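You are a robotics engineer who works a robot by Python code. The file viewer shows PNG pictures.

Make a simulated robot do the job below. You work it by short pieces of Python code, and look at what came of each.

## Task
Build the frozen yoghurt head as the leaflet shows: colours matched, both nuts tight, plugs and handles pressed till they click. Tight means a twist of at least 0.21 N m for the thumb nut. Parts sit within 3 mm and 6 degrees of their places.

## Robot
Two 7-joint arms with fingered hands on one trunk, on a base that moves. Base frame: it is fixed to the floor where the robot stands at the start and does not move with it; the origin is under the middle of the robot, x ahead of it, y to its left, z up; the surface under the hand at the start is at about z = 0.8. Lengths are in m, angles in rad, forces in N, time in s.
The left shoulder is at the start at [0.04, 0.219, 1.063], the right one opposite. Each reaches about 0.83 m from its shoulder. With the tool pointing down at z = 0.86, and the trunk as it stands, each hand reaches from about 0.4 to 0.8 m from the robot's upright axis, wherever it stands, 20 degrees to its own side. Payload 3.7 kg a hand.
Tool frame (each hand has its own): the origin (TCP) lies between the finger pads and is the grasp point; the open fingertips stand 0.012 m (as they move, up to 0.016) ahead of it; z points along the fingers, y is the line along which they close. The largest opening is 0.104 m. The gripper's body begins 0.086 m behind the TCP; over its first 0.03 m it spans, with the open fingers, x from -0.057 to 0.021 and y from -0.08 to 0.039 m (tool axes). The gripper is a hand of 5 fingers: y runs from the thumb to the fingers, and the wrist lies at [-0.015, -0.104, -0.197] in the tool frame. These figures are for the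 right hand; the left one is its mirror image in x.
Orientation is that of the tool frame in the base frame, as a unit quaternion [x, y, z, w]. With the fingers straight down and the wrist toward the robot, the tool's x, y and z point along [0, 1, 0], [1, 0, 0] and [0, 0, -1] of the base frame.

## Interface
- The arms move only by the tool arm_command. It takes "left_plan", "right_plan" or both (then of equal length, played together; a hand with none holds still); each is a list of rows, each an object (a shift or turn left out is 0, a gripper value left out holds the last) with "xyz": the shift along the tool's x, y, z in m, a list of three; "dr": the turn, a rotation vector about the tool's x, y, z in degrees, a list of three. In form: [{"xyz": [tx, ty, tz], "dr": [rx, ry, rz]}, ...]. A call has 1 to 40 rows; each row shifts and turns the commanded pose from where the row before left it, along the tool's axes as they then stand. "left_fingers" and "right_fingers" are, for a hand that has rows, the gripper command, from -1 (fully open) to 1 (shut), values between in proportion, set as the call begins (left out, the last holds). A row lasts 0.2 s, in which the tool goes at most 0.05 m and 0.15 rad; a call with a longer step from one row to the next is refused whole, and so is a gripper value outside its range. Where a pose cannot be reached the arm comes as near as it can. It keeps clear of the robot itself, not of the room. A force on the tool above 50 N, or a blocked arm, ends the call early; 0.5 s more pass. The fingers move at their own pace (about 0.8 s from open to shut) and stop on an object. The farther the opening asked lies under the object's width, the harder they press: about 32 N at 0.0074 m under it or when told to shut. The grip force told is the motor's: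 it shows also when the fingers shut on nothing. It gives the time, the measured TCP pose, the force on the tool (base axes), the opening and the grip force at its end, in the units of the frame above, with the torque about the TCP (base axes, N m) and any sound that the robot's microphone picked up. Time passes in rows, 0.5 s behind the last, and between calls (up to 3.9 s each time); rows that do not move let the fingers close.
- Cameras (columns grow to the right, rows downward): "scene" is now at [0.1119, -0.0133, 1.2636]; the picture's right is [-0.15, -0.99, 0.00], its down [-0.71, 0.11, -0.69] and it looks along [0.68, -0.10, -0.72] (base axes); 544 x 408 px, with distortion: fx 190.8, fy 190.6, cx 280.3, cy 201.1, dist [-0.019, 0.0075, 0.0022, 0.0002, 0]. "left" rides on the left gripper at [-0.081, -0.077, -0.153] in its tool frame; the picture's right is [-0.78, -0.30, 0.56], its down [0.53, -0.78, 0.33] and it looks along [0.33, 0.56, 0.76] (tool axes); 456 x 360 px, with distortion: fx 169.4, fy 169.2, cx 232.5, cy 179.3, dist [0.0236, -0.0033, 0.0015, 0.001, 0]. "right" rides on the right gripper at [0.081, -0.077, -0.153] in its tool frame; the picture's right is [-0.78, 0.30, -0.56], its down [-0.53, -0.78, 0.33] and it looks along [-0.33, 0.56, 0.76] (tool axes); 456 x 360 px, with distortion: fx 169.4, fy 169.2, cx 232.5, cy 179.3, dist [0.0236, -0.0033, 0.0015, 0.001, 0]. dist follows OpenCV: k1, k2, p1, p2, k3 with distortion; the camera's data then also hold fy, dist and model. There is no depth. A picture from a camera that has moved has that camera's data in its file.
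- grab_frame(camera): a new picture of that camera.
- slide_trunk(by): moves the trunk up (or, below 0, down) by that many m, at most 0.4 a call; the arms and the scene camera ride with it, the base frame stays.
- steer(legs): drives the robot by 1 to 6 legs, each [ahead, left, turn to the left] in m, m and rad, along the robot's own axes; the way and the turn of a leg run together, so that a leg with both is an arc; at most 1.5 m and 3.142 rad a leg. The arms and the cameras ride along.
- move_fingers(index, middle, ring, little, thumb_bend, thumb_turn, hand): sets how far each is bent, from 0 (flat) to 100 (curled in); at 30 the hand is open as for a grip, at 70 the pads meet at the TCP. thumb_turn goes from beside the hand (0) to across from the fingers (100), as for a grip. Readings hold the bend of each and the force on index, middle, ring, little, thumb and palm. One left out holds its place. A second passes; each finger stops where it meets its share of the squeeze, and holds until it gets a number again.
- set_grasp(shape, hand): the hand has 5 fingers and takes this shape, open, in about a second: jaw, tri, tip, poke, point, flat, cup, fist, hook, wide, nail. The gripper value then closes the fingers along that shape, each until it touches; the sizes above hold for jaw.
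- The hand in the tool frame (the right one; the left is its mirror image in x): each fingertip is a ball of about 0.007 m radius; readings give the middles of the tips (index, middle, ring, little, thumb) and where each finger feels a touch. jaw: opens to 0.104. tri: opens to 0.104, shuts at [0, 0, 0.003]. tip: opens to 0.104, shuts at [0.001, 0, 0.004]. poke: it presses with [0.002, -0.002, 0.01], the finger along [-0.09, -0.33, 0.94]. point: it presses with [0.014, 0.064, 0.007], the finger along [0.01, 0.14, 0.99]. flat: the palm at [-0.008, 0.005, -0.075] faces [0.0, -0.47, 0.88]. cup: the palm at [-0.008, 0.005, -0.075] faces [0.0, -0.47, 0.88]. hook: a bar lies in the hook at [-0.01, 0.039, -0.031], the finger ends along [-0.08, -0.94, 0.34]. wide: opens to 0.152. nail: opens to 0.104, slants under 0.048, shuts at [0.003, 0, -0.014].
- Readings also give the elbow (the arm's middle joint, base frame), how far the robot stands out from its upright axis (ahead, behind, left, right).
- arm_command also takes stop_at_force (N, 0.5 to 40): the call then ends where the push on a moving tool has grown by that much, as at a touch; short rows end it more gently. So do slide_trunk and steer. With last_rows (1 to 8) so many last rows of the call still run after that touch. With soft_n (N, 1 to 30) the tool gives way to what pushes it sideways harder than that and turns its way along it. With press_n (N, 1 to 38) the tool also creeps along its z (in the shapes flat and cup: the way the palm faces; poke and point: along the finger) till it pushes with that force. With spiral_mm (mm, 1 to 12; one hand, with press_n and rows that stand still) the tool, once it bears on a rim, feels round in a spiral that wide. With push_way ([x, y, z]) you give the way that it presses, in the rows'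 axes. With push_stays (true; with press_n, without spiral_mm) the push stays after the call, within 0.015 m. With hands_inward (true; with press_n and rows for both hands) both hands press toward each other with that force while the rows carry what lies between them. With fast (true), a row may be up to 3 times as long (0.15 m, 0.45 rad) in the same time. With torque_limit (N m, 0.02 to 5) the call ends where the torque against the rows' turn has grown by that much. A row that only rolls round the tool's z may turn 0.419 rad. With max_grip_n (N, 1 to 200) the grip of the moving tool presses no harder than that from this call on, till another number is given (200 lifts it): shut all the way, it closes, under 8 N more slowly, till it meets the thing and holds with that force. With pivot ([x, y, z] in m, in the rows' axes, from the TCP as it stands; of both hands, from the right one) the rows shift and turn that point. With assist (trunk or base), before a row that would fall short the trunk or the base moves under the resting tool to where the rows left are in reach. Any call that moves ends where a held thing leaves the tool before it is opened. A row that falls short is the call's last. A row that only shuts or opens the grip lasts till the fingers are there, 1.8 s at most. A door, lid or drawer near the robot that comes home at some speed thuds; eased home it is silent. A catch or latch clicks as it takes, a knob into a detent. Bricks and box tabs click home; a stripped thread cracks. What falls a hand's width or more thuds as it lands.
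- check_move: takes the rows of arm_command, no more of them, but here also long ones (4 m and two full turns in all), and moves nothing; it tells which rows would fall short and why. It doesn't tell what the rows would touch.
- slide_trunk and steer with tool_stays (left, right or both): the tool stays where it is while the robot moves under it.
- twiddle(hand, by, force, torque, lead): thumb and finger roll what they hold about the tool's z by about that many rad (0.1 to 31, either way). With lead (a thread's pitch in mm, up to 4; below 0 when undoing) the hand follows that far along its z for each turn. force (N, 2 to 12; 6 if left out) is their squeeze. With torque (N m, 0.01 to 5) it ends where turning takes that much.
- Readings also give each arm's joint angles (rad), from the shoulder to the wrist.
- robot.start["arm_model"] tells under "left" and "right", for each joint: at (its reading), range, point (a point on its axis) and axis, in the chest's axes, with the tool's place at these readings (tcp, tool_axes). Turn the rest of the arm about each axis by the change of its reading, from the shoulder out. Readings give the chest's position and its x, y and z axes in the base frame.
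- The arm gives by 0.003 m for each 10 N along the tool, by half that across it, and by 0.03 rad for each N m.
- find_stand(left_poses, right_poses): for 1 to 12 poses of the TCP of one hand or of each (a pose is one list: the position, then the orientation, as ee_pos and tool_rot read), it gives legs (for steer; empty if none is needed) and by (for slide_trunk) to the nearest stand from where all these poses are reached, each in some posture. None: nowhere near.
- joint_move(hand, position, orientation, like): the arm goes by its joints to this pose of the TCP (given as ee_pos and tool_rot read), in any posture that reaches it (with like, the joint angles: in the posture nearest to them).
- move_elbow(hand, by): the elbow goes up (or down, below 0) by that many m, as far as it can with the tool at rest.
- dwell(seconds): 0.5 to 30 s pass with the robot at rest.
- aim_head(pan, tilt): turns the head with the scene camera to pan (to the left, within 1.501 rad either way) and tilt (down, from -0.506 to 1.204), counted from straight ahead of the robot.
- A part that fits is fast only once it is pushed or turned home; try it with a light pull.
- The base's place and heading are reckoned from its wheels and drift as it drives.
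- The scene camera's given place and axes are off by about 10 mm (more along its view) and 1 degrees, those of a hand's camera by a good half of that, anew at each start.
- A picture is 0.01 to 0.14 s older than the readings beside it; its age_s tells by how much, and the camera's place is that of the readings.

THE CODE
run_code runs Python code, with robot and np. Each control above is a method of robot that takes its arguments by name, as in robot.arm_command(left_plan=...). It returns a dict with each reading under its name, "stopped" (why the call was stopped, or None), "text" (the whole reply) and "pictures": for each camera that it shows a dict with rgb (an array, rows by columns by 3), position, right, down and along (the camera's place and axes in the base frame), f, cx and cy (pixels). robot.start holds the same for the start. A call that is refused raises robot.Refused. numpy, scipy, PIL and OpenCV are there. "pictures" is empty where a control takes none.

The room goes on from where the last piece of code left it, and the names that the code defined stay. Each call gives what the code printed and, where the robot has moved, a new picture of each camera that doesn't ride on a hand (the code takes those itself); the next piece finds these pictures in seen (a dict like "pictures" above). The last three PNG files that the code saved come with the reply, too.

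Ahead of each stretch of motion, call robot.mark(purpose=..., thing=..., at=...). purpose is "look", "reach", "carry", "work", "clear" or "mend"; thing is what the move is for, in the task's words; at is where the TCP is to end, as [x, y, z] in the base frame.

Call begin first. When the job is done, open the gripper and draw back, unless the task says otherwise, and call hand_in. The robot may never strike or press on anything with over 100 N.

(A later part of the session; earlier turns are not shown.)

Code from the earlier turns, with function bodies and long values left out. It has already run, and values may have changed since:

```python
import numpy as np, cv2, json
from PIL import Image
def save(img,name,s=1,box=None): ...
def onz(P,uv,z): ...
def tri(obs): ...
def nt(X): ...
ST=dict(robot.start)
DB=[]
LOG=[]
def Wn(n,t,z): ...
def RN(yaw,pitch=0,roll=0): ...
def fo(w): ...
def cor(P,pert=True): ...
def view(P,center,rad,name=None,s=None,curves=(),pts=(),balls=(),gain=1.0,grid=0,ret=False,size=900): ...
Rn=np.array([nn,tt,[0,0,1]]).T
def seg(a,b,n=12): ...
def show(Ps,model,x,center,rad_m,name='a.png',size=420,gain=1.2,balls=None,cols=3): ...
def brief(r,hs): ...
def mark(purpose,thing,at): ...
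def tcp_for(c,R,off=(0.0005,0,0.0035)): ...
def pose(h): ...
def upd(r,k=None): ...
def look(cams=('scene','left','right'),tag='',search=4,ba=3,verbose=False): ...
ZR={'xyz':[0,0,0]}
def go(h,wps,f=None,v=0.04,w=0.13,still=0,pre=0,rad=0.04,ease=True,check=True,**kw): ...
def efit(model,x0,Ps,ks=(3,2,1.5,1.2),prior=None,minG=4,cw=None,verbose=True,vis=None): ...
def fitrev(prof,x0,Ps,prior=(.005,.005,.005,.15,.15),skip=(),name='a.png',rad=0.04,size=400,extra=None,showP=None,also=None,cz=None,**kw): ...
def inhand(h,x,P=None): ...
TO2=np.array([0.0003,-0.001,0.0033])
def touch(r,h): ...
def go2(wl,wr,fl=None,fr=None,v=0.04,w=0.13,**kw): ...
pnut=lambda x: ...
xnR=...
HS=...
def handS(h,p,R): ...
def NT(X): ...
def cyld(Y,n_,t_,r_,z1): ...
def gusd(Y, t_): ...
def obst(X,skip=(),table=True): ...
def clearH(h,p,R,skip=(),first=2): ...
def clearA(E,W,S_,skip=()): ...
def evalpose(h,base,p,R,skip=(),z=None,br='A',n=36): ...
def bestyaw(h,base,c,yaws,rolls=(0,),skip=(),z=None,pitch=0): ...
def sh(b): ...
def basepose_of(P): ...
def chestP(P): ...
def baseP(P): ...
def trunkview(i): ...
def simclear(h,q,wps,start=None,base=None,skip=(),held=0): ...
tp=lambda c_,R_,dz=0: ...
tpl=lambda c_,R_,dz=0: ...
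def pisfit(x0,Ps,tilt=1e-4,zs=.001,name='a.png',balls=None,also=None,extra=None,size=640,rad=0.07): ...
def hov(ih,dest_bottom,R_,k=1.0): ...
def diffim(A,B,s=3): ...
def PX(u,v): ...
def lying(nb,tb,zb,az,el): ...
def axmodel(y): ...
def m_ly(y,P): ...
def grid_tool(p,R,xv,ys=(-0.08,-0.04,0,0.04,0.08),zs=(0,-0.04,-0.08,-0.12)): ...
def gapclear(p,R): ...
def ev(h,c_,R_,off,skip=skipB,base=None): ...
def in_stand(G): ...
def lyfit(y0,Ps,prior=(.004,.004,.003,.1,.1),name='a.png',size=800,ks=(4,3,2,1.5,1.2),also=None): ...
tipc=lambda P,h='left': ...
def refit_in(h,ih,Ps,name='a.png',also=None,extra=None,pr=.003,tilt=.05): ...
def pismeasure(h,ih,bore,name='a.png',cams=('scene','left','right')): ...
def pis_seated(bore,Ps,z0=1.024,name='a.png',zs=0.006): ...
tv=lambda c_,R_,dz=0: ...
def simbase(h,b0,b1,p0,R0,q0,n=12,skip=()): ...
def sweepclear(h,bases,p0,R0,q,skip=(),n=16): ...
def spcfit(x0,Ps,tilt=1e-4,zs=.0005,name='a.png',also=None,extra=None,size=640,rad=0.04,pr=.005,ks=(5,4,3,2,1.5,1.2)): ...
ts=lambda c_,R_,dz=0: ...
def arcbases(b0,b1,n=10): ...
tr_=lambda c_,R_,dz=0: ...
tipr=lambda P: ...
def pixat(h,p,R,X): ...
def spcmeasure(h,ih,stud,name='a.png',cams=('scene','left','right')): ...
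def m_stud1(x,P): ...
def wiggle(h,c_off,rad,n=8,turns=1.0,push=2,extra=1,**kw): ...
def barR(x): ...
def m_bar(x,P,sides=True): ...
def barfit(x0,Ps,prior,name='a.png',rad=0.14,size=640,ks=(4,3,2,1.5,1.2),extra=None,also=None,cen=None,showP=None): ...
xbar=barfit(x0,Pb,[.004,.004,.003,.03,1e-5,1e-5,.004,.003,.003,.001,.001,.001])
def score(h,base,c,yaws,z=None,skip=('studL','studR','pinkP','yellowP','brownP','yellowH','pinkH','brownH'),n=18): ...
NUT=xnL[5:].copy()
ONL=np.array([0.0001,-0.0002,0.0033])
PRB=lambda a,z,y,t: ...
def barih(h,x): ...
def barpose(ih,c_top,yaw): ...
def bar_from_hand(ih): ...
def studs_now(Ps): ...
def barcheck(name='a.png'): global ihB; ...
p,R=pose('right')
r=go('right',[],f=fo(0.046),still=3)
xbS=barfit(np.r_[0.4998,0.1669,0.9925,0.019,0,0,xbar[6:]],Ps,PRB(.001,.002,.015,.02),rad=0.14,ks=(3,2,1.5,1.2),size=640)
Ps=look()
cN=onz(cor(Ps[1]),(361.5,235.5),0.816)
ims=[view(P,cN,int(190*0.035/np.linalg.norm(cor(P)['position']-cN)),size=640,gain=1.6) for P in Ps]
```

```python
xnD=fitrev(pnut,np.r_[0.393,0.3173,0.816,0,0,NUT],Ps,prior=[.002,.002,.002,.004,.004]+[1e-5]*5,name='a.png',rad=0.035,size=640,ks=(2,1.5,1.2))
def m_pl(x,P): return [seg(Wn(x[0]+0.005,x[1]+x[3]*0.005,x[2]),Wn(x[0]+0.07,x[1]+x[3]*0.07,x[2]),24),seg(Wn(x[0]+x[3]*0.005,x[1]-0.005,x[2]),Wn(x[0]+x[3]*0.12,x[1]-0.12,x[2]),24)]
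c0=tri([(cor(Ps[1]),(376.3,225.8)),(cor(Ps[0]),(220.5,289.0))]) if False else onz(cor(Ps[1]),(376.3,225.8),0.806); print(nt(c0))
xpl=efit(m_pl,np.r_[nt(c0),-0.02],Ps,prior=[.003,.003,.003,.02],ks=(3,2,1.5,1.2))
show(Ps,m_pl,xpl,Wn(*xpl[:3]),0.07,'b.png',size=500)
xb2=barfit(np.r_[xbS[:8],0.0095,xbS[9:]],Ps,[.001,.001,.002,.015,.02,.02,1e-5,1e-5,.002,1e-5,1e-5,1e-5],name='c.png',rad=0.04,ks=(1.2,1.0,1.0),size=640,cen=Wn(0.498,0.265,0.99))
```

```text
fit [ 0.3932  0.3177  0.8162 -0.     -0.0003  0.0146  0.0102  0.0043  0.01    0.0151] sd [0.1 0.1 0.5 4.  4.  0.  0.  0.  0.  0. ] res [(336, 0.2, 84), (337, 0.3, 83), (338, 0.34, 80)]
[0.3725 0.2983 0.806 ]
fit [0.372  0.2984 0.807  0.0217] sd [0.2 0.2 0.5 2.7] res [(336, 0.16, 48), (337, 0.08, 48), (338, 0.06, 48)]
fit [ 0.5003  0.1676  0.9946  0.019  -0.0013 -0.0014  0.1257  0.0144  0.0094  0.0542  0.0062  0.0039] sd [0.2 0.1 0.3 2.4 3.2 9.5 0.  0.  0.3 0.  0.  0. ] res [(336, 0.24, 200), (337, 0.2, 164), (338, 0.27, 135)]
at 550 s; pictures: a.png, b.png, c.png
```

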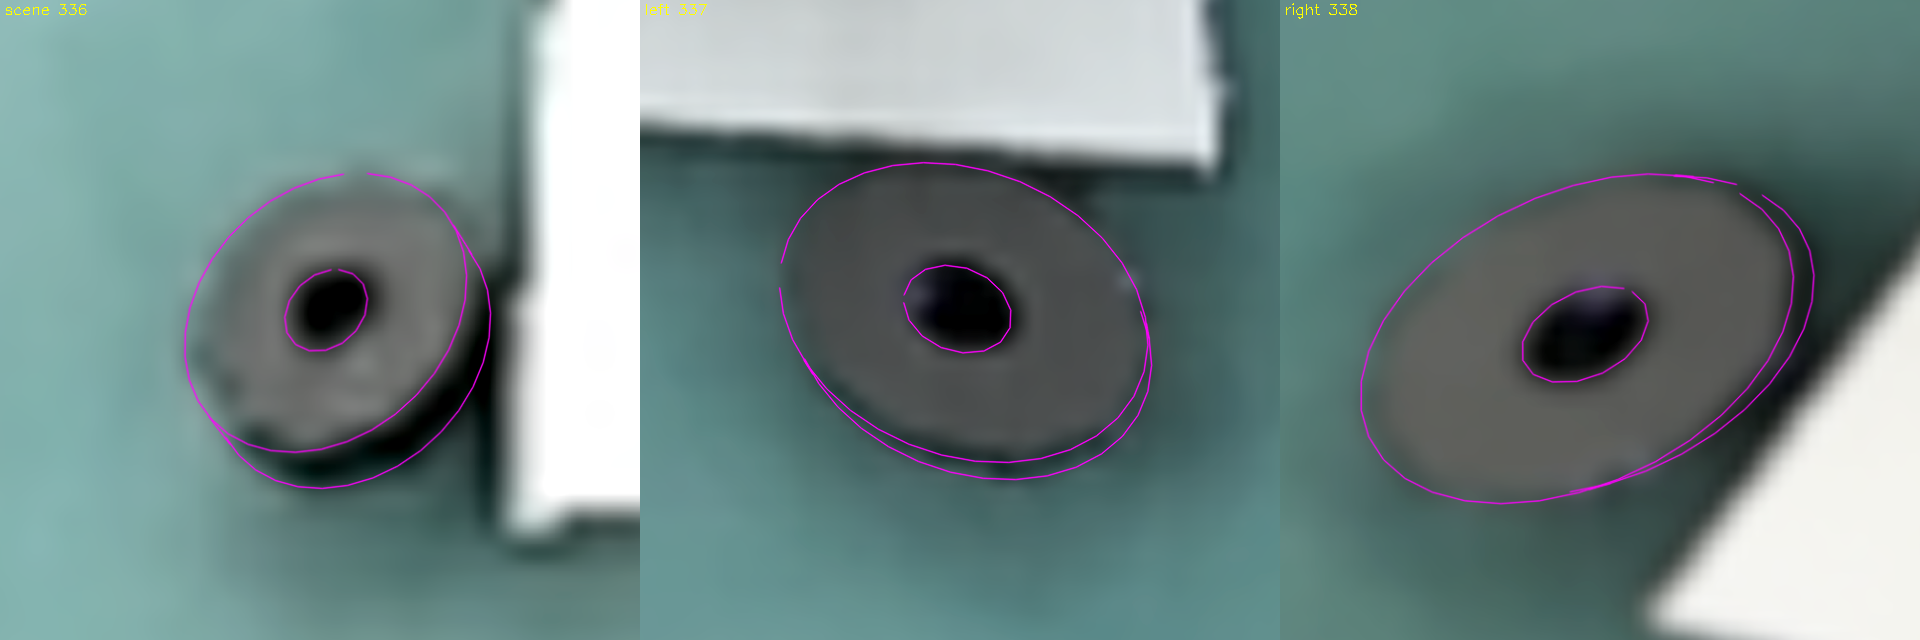

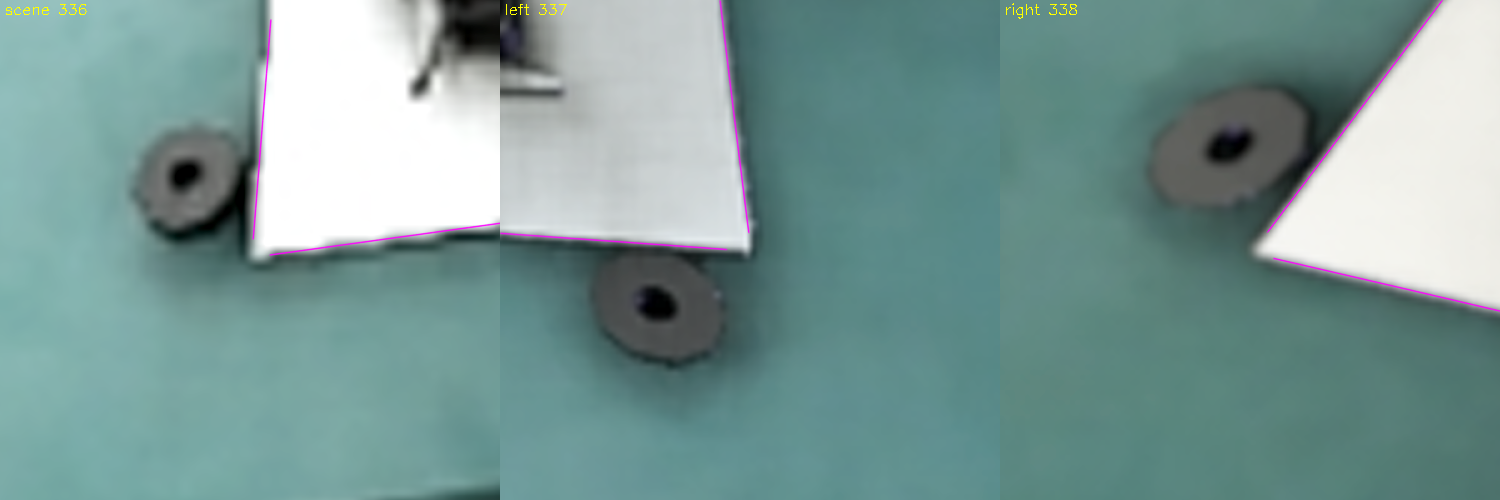

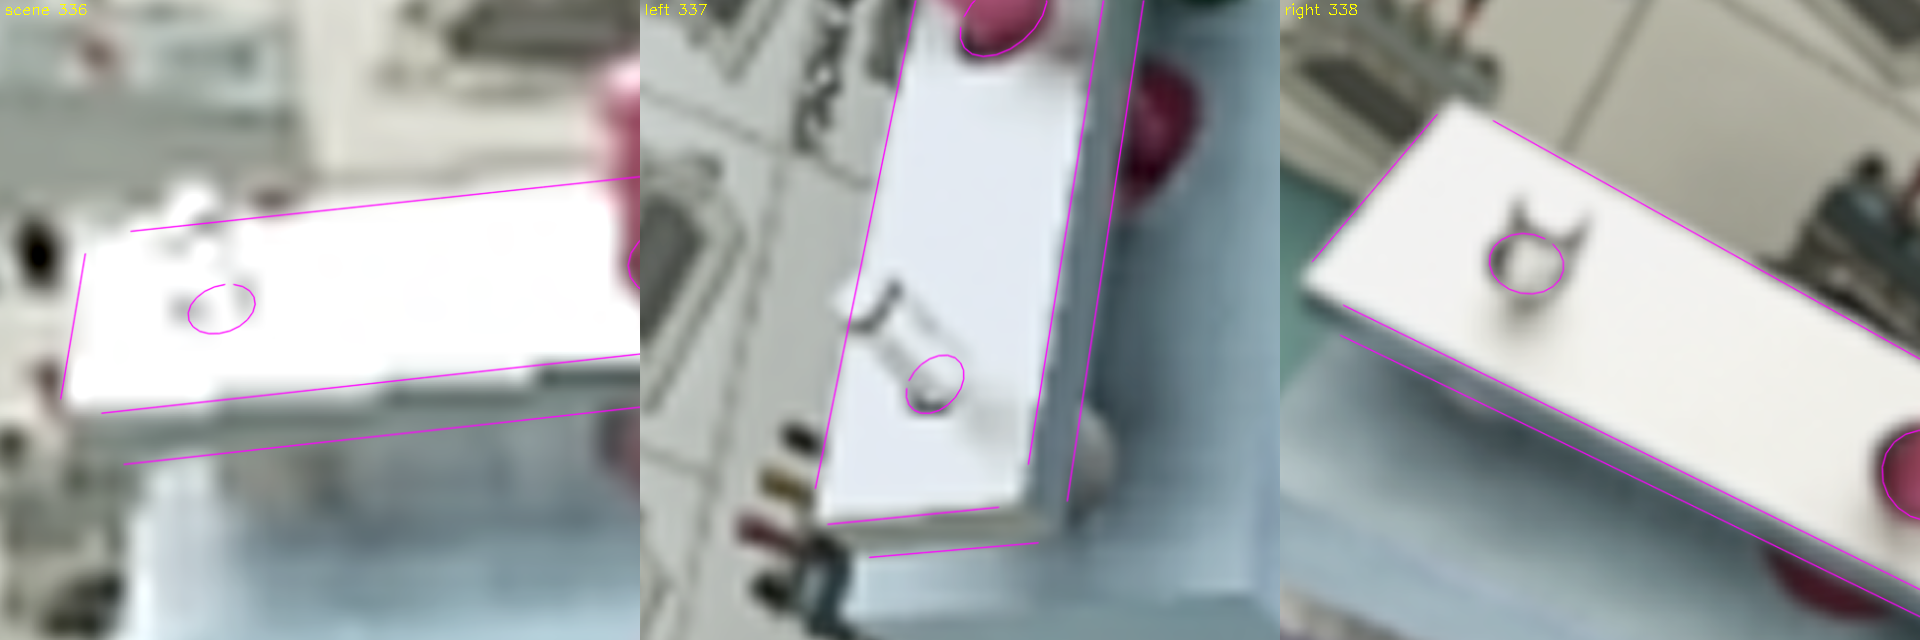

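```python
cND=Wn(xnD[0],xnD[1],0.8110); cNR=Wn(xnR[0],xnR[1],0.8110)
ql=np.array(ST['left_joint angles']); qr=np.array(ST['right_joint angles']); p,R=pose('right'); pl,Rl=pose('left')
for yaw in (-25,-15,0,15):
    R_=RN(yaw,0); wl=[(Wn(0.42,0.345,0.99),RN((yaw-58)/2,3),0.04),(tcp_for(cND+[0,0,0.07],R_,ONL),R_,0.03),(tcp_for(cND,R_,ONL),R_)]
    print('L',yaw,end=''); simclear('left',ql,wl)
for yaw in (0,15,30,45):
    R_=RN(yaw,0); wr=[(p+[0,0,0.05],R,0.012),(Wn(0.53,0.0,1.06),RN(yaw/2,0),0.05),(Wn(0.62,-0.085,0.97),R_,0.05),(tcp_for(cNR+[0,0,0.07],R_,TO2),R_,0.03),(tcp_for(cNR,R_,TO2),R_)]
    print('R',yaw,end=''); simclear('right',qr,wr,skip=('yellowP',))
```

```text
L -25  j2max 1.21 err 0.000 marg j4 0.07 hand blk 0.022 arm brownH 0.134 end [0.67, 1.06, -1.2, 2.34, 0.5, -1.08, 0.87]
L -15  j2max 1.20 err 0.000 marg j4 0.04 hand blk 0.022 arm brownH 0.138 end [0.68, 1.01, -1.23, 2.36, 0.39, -1.23, 1.08]
L 0  j2max 1.19 err 0.000 marg j4 0.01 hand blk 0.025 arm blk 0.138 end [0.71, 0.92, -1.29, 2.38, 0.29, -1.47, 1.35]
L 15  j2max 1.19 err 0.000 marg j4 0.00 hand table 0.026 arm brownH 0.132 end [0.76, 0.82, -1.35, 2.36, 0.26, -1.71, 1.6]
R 0  j2max 0.90 err 0.000 marg j6 0.30 hand leaf 0.011 arm leaf 0.090 end [1.24, 0.73, -1.53, 1.38, 0.84, -0.89, 0.93]
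R 15  j2max 0.94 err 0.000 marg j6 0.30 hand leaf 0.015 arm leaf 0.098 end [1.21, 0.76, -1.48, 1.32, 1.06, -0.76, 0.5]
R 30  j2max 0.96 err 0.000 marg j6 0.30 hand leaf 0.013 arm leaf 0.104 end [1.19, 0.75, -1.42, 1.23, 1.36, -0.73, -0.03]
R 45  j2max 0.96 err 0.000 marg j6 0.30 hand leaf 0.005 arm leaf 0.107 end [1.16, 0.7, -1.33, 1.08, 1.64, -0.82, -0.55]
at 550 s; pictures: none, as the robot has not moved
```

```python
print(np.round(HS,3).tolist())
for yaw in (-30,-15,0,15,30):
    R_=RN(yaw,0)
    for dz in (0,0.07):
        X,r_=handS('right',tcp_for(cNR+[0,0,dz],R_,TO2),R_); d=obst(X); print(yaw,dz,[(k,int((v-r_).argmin()),round(float((v-r_).min()),3)) for k,v in d.items() if (v-r_).min()<0.05 and k!='table'])
for yaw in (-28,-20):
    R_=RN(yaw,0); wl=[(Wn(0.455,0.375,0.94),RN(-48,3),0.05),(tcp_for(cND+[0,0,0.05],R_,ONL)+Rn@np.array([0.008,0.008,0]),R_,0.02),(tcp_for(cND+[0,0,0.025],R_,ONL),R_,0.005),(tcp_for(cND,R_,ONL),R_)]
    print('L',yaw,end=''); simclear('left',ql,wl)
```

```text
[[0.0, 0.014, 0.003, 0.008], [0.0, -0.014, 0.003, 0.008], [0.0, 0.03, -0.025, 0.01], [0.0, 0.04, -0.055, 0.013], [0.0, -0.033, -0.025, 0.012], [0.0, -0.045, -0.06, 0.02], [-0.015, 0.01, -0.05, 0.017], [-0.033, 0.01, -0.055, 0.017], [-0.046, 0.01, -0.06, 0.015], [-0.018, -0.02, -0.1, 0.05], [-0.015, -0.06, -0.145, 0.045], [-0.015, -0.104, -0.197, 0.055], [0.085, -0.083, -0.162, 0.03], [0.04, -0.08, -0.16, 0.014]]
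-30 0 [('leaf', 9, 0.0), ('gus', 12, 0.015), ('blk', 11, 0.04)]
-30 0.07 [('leaf', 4, 0.017), ('gus', 12, 0.049)]
-15 0 [('leaf', 9, 0.006), ('gus', 12, 0.042), ('blk', 12, 0.043)]
-15 0.07 [('leaf', 9, 0.021)]
0 0 [('leaf', 9, 0.011), ('blk', 12, 0.026)]
0 0.07 [('leaf', 9, 0.024)]
15 0 [('leaf', 9, 0.015), ('blk', 12, 0.032)]
15 0.07 [('leaf', 9, 0.025)]
30 0 [('leaf', 9, 0.018)]
30 0.07 [('leaf', 3, 0.024)]
L -28  j2max 1.21 err 0.000 marg j4 0.13 hand blk 0.017 arm brownH 0.132 end [0.63, 1.06, -1.15, 2.33, 0.54, -1.06, 0.78]
L -20  j2max 1.22 err 0.000 marg j4 0.11 hand blk 0.018 arm brownH 0.135 end [0.62, 1.02, -1.15, 2.35, 0.44, -1.17, 0.94]
at 550 s; pictures: none, as the robot has not moved
```

```python
RND=RN(-22,0); RNR=RN(26,0)
r=go('right',[(p+[0,0,0.045],R,0.012),(Wn(0.505,0.13,1.062),RN(4,0))],v=0.025)
r=upd(robot.set_grasp(shape='tip',hand='right'))
ql=np.array(ST['left_joint angles']); qr=np.array(ST['right_joint angles'])
wl=[(Wn(0.455,0.38,0.94),RN(-48,3),0.05),(tcp_for(cND+[0,0,0.05],RND,ONL)+Rn@np.array([0.008,0.008,0]),RND,0.02),(tcp_for(cND+[0,0,0.025],RND,ONL),RND)]
wr=[(Wn(0.53,-0.03,1.06),RN(15,0),0.05),(Wn(0.625,-0.105,0.96),RNR,0.05),(tcp_for(cNR+[0,0,0.06],RNR,TO2)+Rn@np.array([0,-0.008,0]),RNR,0.02),(tcp_for(cNR+[0,0,0.025],RNR,TO2),RNR)]
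simclear('left',ql,wl); simclear('right',qr,wr)
mark('mend','left thumb nut',cND)
r=go2(wl,wr,fl=fo(0.044),fr=fo(0.044),v=0.03)
Ps=look()
xnD=fitrev(pnut,xnD,[Ps[0],Ps[1]],prior=[.002,.002,.0005,1e-5,1e-5]+[1e-5]*5,name='a.png',rad=0.04,size=640,also=tipc)
xnR2=fitrev(pnut,np.r_[xnR[:5],NUT],[Ps[0],Ps[2]],prior=[.002,.002,.0005,1e-5,1e-5]+[1e-5]*5,name='b.png',rad=0.04,size=640,also=tipr)
print('in tool',inhand('left',xnD)[0],inhand('right',xnR2)[0]); print(ST['left_fingertips'],ST['right_fingertips'])
```

```text
t=551.8 stopped: None | 
  right nt [0.5049 0.1298 1.0616] F [0.0, -1.1, 0.0] M [0.02, 0.0, -0.01] w 0.0468 gf 0.1 ff [0.1, 0.1, 0.1, 0.1, 0.1, 0.0]
   err mm [-0.3 -0.3 -0.8] deg [ 0.3  0.  -0.3] q [ 1.69  0.46 -1.37  1.97  1.12 -1.68  1.4 ]
  j2max 1.23 err 0.000 marg j4 0.11 hand blk 0.018 arm blk 0.145 end [0.67, 1.05, -1.12, 2.39, 0.54, -1.2, 0.9]
  j2max 1.00 err 0.000 marg j6 0.33 hand leaf 0.018 arm leaf 0.112 end [1.22, 0.77, -1.41, 1.3, 1.28, -0.78, 0.13]
t=558.0 stopped: None | 
  left nt [0.3928 0.3175 0.8396] F [0.1, -0.4, 0.4] M [0.01, 0.03, 0.0] w 0.0432 gf 0.1 ff [0.0, 0.0, 0.0, 0.0, 0.1, 0.1]
  right nt [ 0.6633 -0.0769  0.8399] F [-0.2, 0.9, 0.1] M [-0.02, 0.03, 0.03] w 0.0438 gf 0.1 ff [0.0, 0.0, 0.0, 0.0, 0.0, 0.0]
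  q [ 0.66  1.03 -1.1   2.4   0.53 -1.21  0.89] [ 1.23  0.78 -1.42  1.3   1.29 -0.78  0.12]
imgs [('scene', 339, 108), ('left', 340, 21), ('right', 341, 33)] [('l', [0.3929, 0.3178, 0.8397]), ('r', [0.6642, -0.0773, 0.8395])]
fit [ 0.3947  0.3169  0.8162 -0.     -0.0003  0.0146  0.0102  0.0043  0.01    0.0151] sd [0.3 0.2 0.5 0.  0.  0.  0.  0.  0.  0. ] res [(339, 0.13, 84), (340, 0.15, 84)]
fit [ 0.6601 -0.0772  0.8159  0.      0.      0.0146  0.0102  0.0043  0.01    0.0151] sd [0.3 0.2 0.5 0.  0.  0.  0.  0.  0.  0. ] res [(339, 0.15, 87), (341, 0.32, 72)]
in tool [-0.0001  0.002   0.0235] [ 0.002  -0.0036  0.0235]
[[0.0, 0.0288, 0.0037], [0.0097, -0.0029, -0.0469], [0.0243, -0.0076, -0.0561], [0.0375, -0.0081, -0.0621], [0.0001, -0.0296, 0.0022]] [[0.0007, 0.0284, 0.0042], [-0.0087, -0.0044, -0.047], [-0.0248, -0.0068, -0.0551], [-0.0361, -0.008, -0.0619], [-0.0007, -0.0309, 0.0025]]
at 558 s; pictures: scene, a.png, b.png
```

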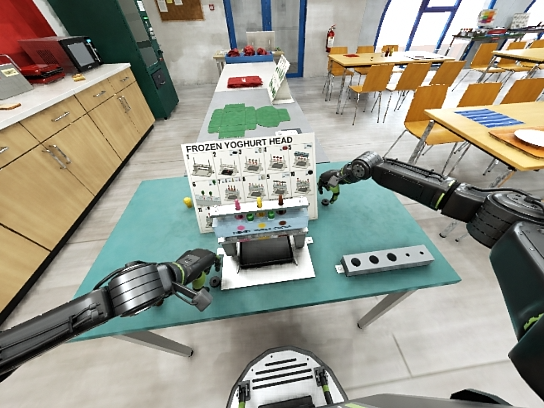

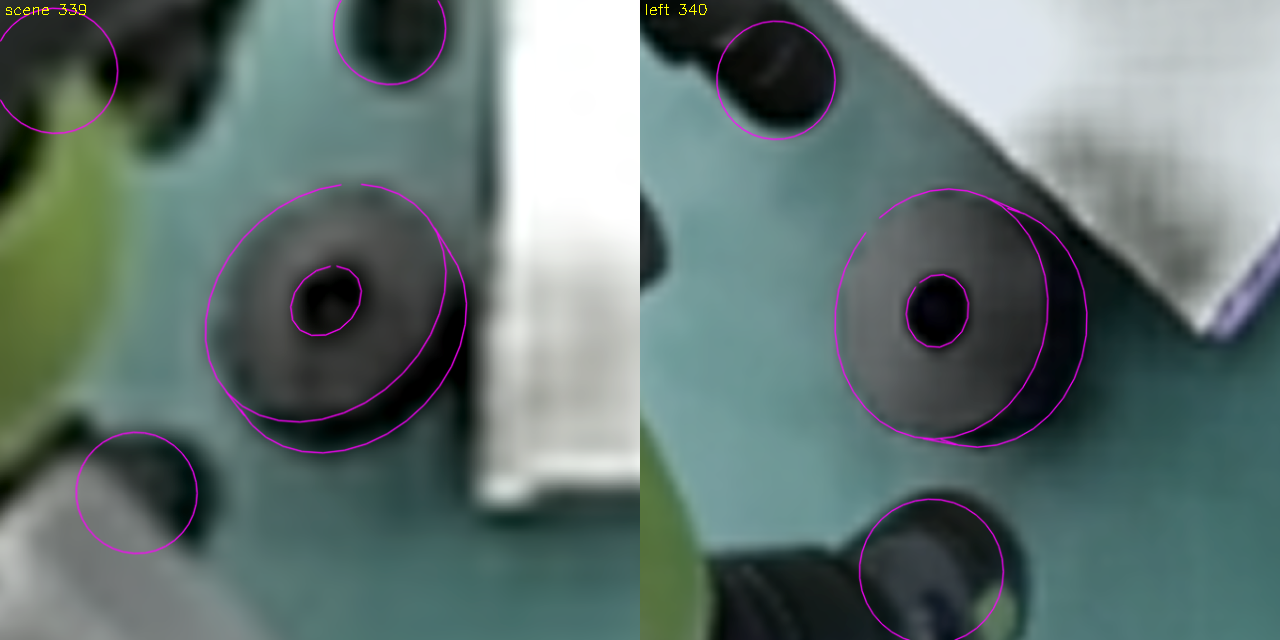

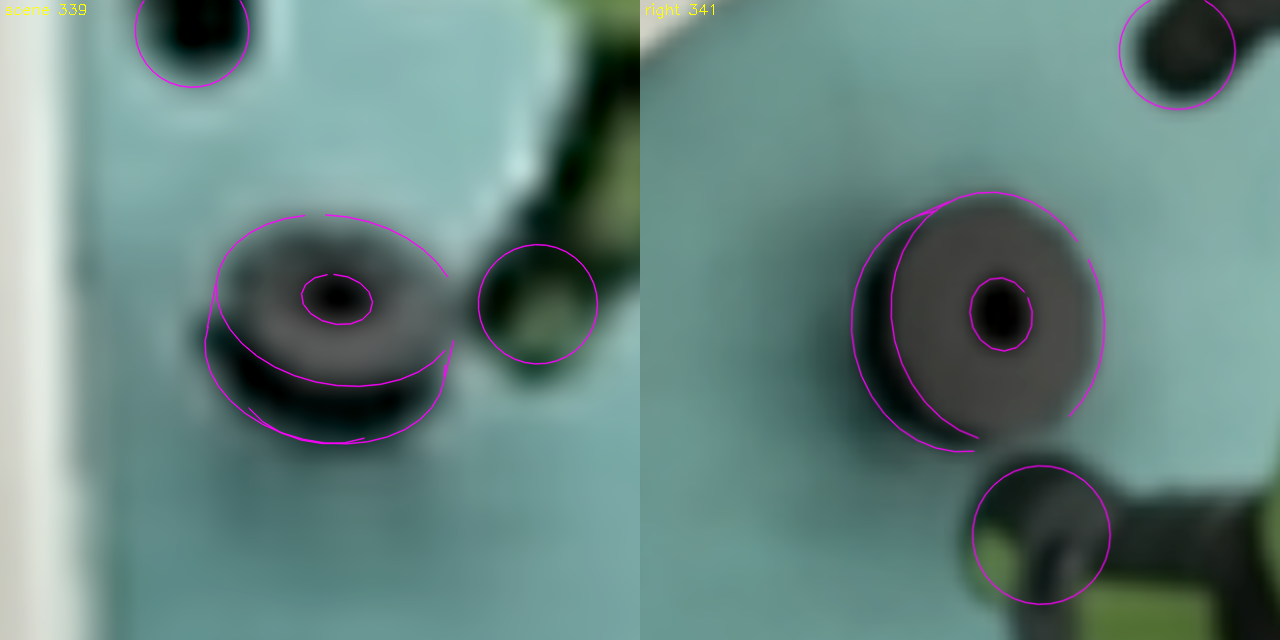

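```python
cND=Wn(xnD[0],xnD[1],0.8108); cNR=Wn(xnR2[0],xnR2[1],0.8108); ONL=np.array([0.0003,-0.0005,0.0033]); ONR=np.array([-0.0002,-0.0008,0.0033])
r=go2([(tcp_for(cND+[0,0,0.014],RND,ONL),RND,0.003),(tcp_for(cND,RND,ONL),RND)],[(tcp_for(cNR+[0,0,0.014],RNR,ONR),RNR,0.003),(tcp_for(cNR,RNR,ONR),RNR)],v=0.008)
Ps=look()
xnD=fitrev(pnut,xnD,[Ps[0],Ps[1]],prior=[.002,.002,.0005,1e-5,1e-5]+[1e-5]*5,name='a.png',rad=0.04,size=640,also=tipc)
xnR2=fitrev(pnut,xnR2,[Ps[0],Ps[2]],prior=[.002,.002,.0005,1e-5,1e-5]+[1e-5]*5,name='b.png',rad=0.04,size=640,also=tipr)
print('in tool',inhand('left',xnD)[0],inhand('right',xnR2)[0])
```

```text
t=559.5 stopped: None | 
  left nt [0.3954 0.3173 0.8139] F [0.3, 1.7, 1.8] M [0.0, -0.07, 0.08] w 0.0428 gf 0.1 ff [2.4, 0.1, 0.0, 0.0, 0.0, 0.0]
  right nt [ 0.6603 -0.076   0.8142] F [-0.2, 0.2, 0.3] M [-0.01, 0.0, -0.02] w 0.0438 gf 0.0 ff [0.1, 0.0, 0.1, 0.0, 0.1, 0.0]
  q [ 0.6   1.02 -1.13  2.35  0.46 -1.16  0.89] [ 1.19  0.77 -1.42  1.28  1.26 -0.74  0.13]
imgs [('scene', 342, 109), ('left', 343, 16), ('right', 344, 25)] [('l', [0.3955, 0.3173, 0.8138]), ('r', [0.6603, -0.0755, 0.815])]
fit [ 0.3943  0.3161  0.816  -0.     -0.0003  0.0146  0.0102  0.0043  0.01    0.0151] sd [0.3 0.2 0.5 0.  0.  0.  0.  0.  0.  0. ] res [(342, 0.16, 80), (343, 0.21, 49)]
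fit [ 0.6602 -0.0771  0.8157  0.      0.      0.0146  0.0102  0.0043  0.01    0.0151] sd [0.3 0.2 0.5 0.  0.  0.  0.  0.  0.  0. ] res [(342, 0.17, 92), (344, 0.13, 84)]
in tool [-0.0016 -0.0007 -0.0021] [-0.0014 -0.0007 -0.0008]
at 559 s; pictures: scene, a.png, b.png
```

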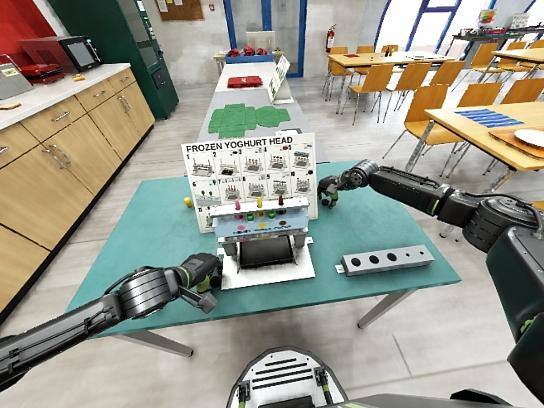

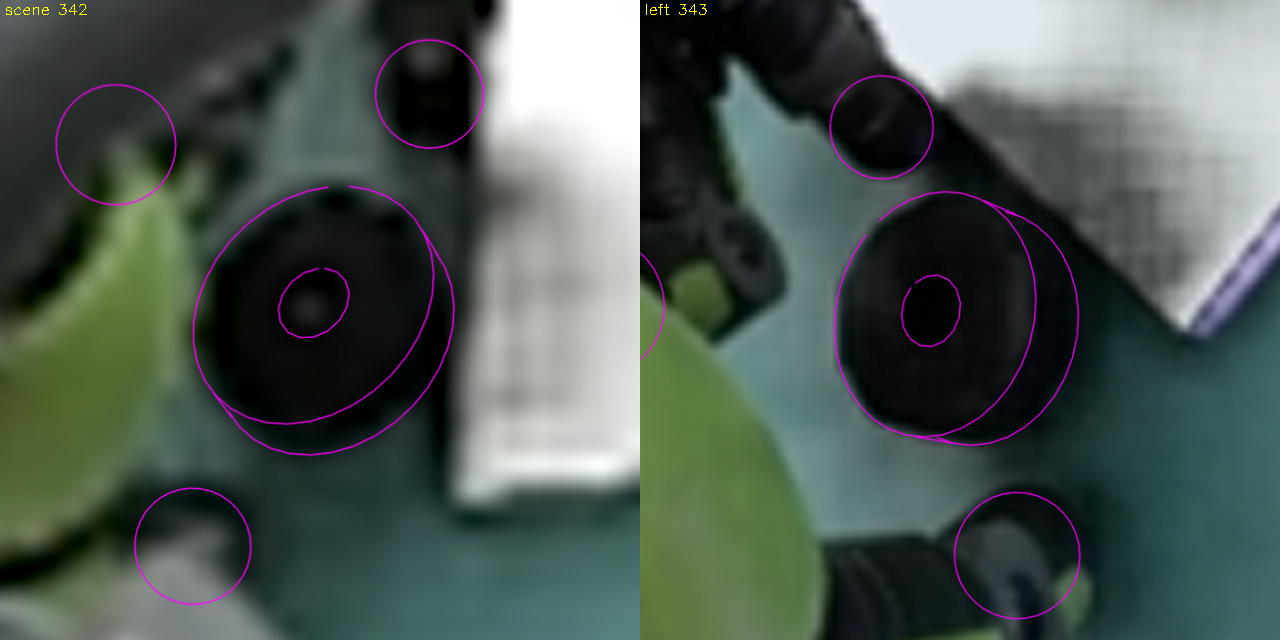

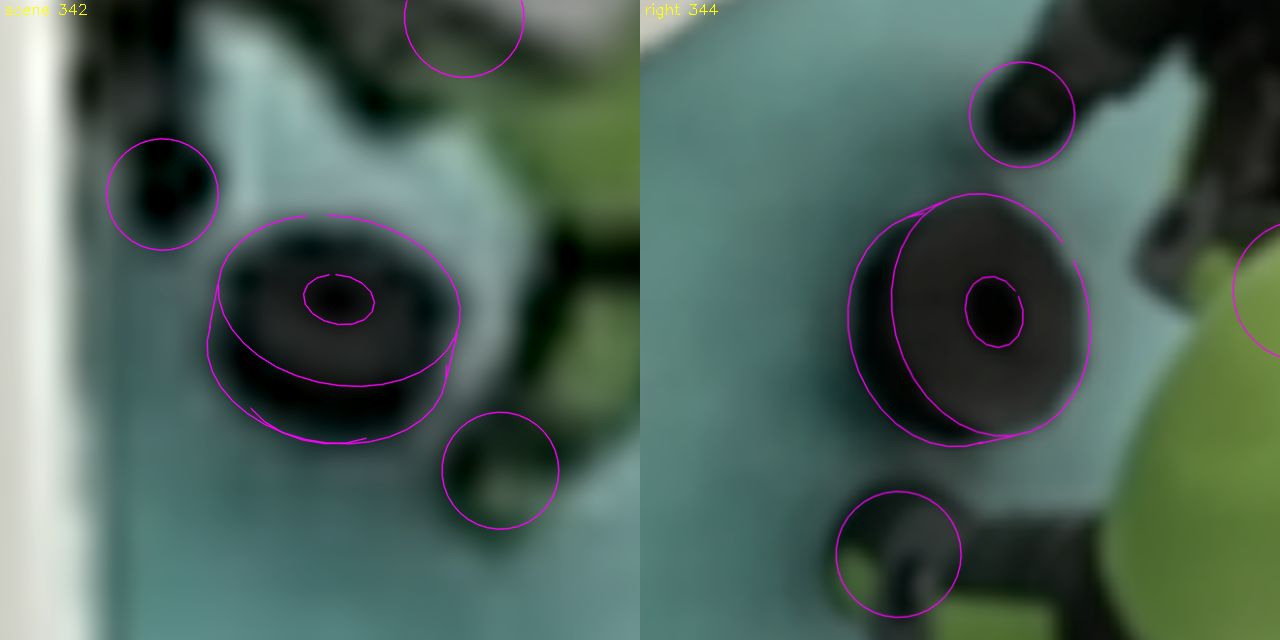

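```python
pl,Rl=pose('left'); p,R=pose('right')
r=go2([(pl+Rl@np.array([-0.0011,0,-0.0006]),Rl)],[(p+R@np.array([-0.0012,0,0.0003]),R)],fl=fo(0.035),fr=fo(0.035),v=0.002)
r=robot.arm_command(left_plan=[ZR]*5,right_plan=[ZR]*5,left_fingers=1,right_fingers=1,max_grip_n=14); upd(r); brief(r,['left','right']); print(touch(r,'left'),touch(r,'right')); print(r['left_fingertips'],r['right_fingertips'])
def nutsih(Ps,guess=None):
    out=[]
    for h,P,nm,al in(('left',Ps[1],'a.png',tipc),('right',Ps[2],'b.png',tipr)):
        p,R=pose(h); g=guess[h] if guess else (np.array([0,0,-0.0012]),np.array([0,0,-1.])); c_=np.cross([0,0,1],Rn.T@R@g[1])
        x=fitrev(pnut,np.r_[nt(p+R@g[0]),c_[:2],NUT],[Ps[0],P],prior=[.0015,.0015,.001,.05,.05]+[1e-5]*5,name=nm,rad=0.04,size=560,also=al); out.append(inhand(h,x)); print(h,out[-1])
    return dict(zip(('left','right'),out))
Ps=look(); IN=nutsih(Ps)
```

```text
t=560.2 stopped: None | 
  left nt [0.3949 0.3155 0.8143] F [2.0, 1.0, 1.6] M [-0.02, 0.0, 0.03] w 0.0328 gf 0.0 ff [4.8, 0.0, 0.1, 0.1, 3.6, 0.0]
  right nt [ 0.6608 -0.0767  0.8142] F [0.2, -0.1, -0.3] M [-0.02, -0.04, -0.02] w 0.0357 gf 0.0 ff [0.0, 0.0, 0.0, 0.0, 0.0, 0.0]
  q [ 0.6   1.01 -1.13  2.35  0.45 -1.17  0.9 ] [ 1.18  0.77 -1.42  1.28  1.26 -0.74  0.12]
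t=562.5 stopped: None | 
  left nt [0.3947 0.3154 0.8143] F [0.0, -0.5, -0.1] M [0.0, -0.05, 0.02] w 0.0229 gf 6.0 ff [5.5, 0.0, 0.0, 0.0, 5.8, 0.0]
  right nt [ 0.6609 -0.0767  0.8141] F [0.3, -0.5, 0.6] M [0.02, 0.02, -0.02] w 0.022 gf 13.7 ff [13.7, 0.1, 0.0, 0.1, 13.8, 0.0]
['left_touch: [[0.002, 0.0152, 0.0045], -, -, -, [0.0008, -0.014, 0.003]]'] ['right_touch: [[0.0001, 0.0154, 0.0038], -, -, -, [-0.001, -0.0139, 0.0028]]']
[[0.0002, 0.0197, 0.0042], [0.0078, -0.0031, -0.0592], [0.0249, -0.0056, -0.0652], [0.0364, -0.0067, -0.0704], [0.0003, -0.0198, 0.0029]] [[0.0008, 0.0188, 0.0043], [-0.0093, -0.0037, -0.0573], [-0.0252, -0.0055, -0.0645], [-0.0366, -0.006, -0.0708], [-0.0003, -0.019, 0.0034]]
imgs [('scene', 345, 105), ('left', 346, 17), ('right', 347, 24)] [('l', [0.3948, 0.3149, 0.8141]), ('r', [0.6607, -0.0775, 0.814])]
fit [0.3959 0.3165 0.816  0.0054 0.0135 0.0146 0.0102 0.0043 0.01   0.0151] sd [ 0.5  0.3  0.8 32.5 32.4  0.   0.   0.   0.   0. ] res [(345, 0.18, 61), (346, 0.21, 47)]
left (array([ 0.0018,  0.0004, -0.0019]), array([ 0.0024,  0.0152, -0.9999]))
fit [ 0.6615 -0.0774  0.815   0.008   0.0389  0.0146  0.0102  0.0043  0.01    0.0151] sd [ 0.6  0.3  0.8 28.9 28.7  0.   0.   0.   0.   0. ] res [(345, 0.18, 64), (347, 0.17, 57)]
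right (array([-0.0003,  0.0007, -0.001 ]), array([-0.0255,  0.0286, -0.9993]))
at 562 s; pictures: scene, a.png, b.png
```

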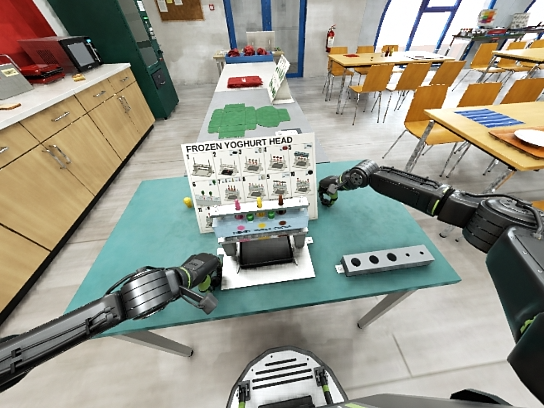

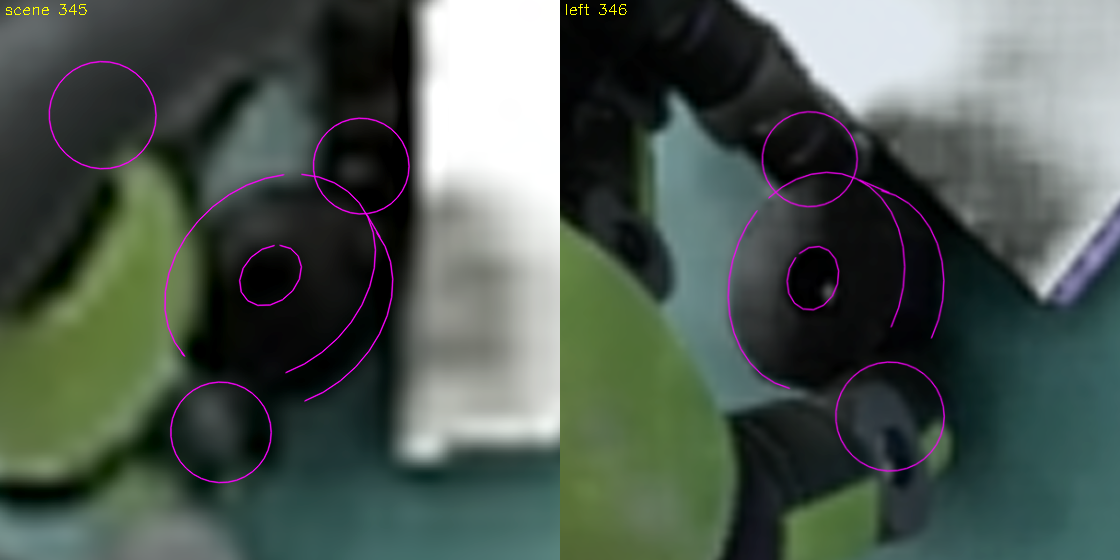

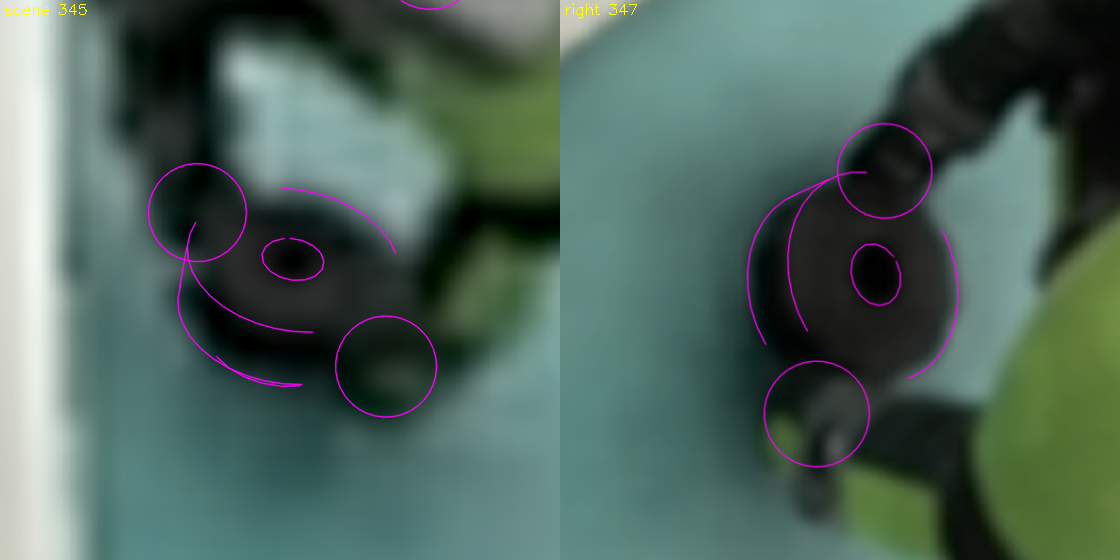

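```python
pl,Rl=pose('left')
r=go('left',[(pl+Rl@np.array([0.0018,0.0004,0]),Rl)],f=fo(0.034),v=0.002,pre=1)
r=go('left',[],f=1,still=5,max_grip_n=14); print(touch(r,'left'),r['right_finger forces'])
Ps=look(); IN=nutsih(Ps)
```

```text
t=564.2 stopped: None | 
  left nt [0.3955 0.3167 0.8143] F [-0.8, 1.6, 1.0] M [0.01, 0.0, 0.03] w 0.0351 gf 0.0 ff [1.1, 0.1, 0.0, 0.0, 0.0, 0.0]
   err mm [-0.8  0.5  0.3] deg [ 0.1  0.1 -0. ] q [ 0.61  1.01 -1.13  2.34  0.46 -1.16  0.89]
t=565.9 stopped: None | 
  left nt [0.3948 0.3162 0.8141] F [1.0, -0.1, 1.2] M [0.01, 0.01, 0.02] w 0.0274 gf 5.8 ff [5.4, 0.0, 0.0, 0.0, 5.4, 0.0]
['left_touch: [[0.0002, 0.0163, 0.0027], -, -, -, [0.0014, -0.0136, 0.0028]]'] [13.5, 0.0, 0.1, 0.1, 13.3, 0.0]
imgs [('scene', 348, 106), ('left', 349, 17), ('right', 350, 24)] [('l', [0.3947, 0.3161, 0.8139]), ('r', [0.6607, -0.0776, 0.814])]
fit [ 0.3975  0.317   0.8158 -0.0004  0.0053  0.0146  0.0102  0.0043  0.01    0.0151] sd [ 0.5  0.3  0.8 29.6 34.7  0.   0.   0.   0.   0. ] res [(348, 0.15, 64), (349, 0.15, 43)]
left (array([ 0.0019,  0.0023, -0.0018]), array([ 0.0045,  0.0037, -1.    ]))
fit [ 0.6613 -0.0773  0.8149  0.0059  0.0336  0.0146  0.0102  0.0043  0.01    0.0151] sd [ 0.6  0.3  0.8 29.  28.7  0.   0.   0.   0.   0. ] res [(348, 0.14, 64), (350, 0.17, 56)]
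right (array([-0.    ,  0.0007, -0.0009]), array([-0.0212,  0.0247, -0.9995]))
at 566 s; pictures: scene, a.png, b.png
```

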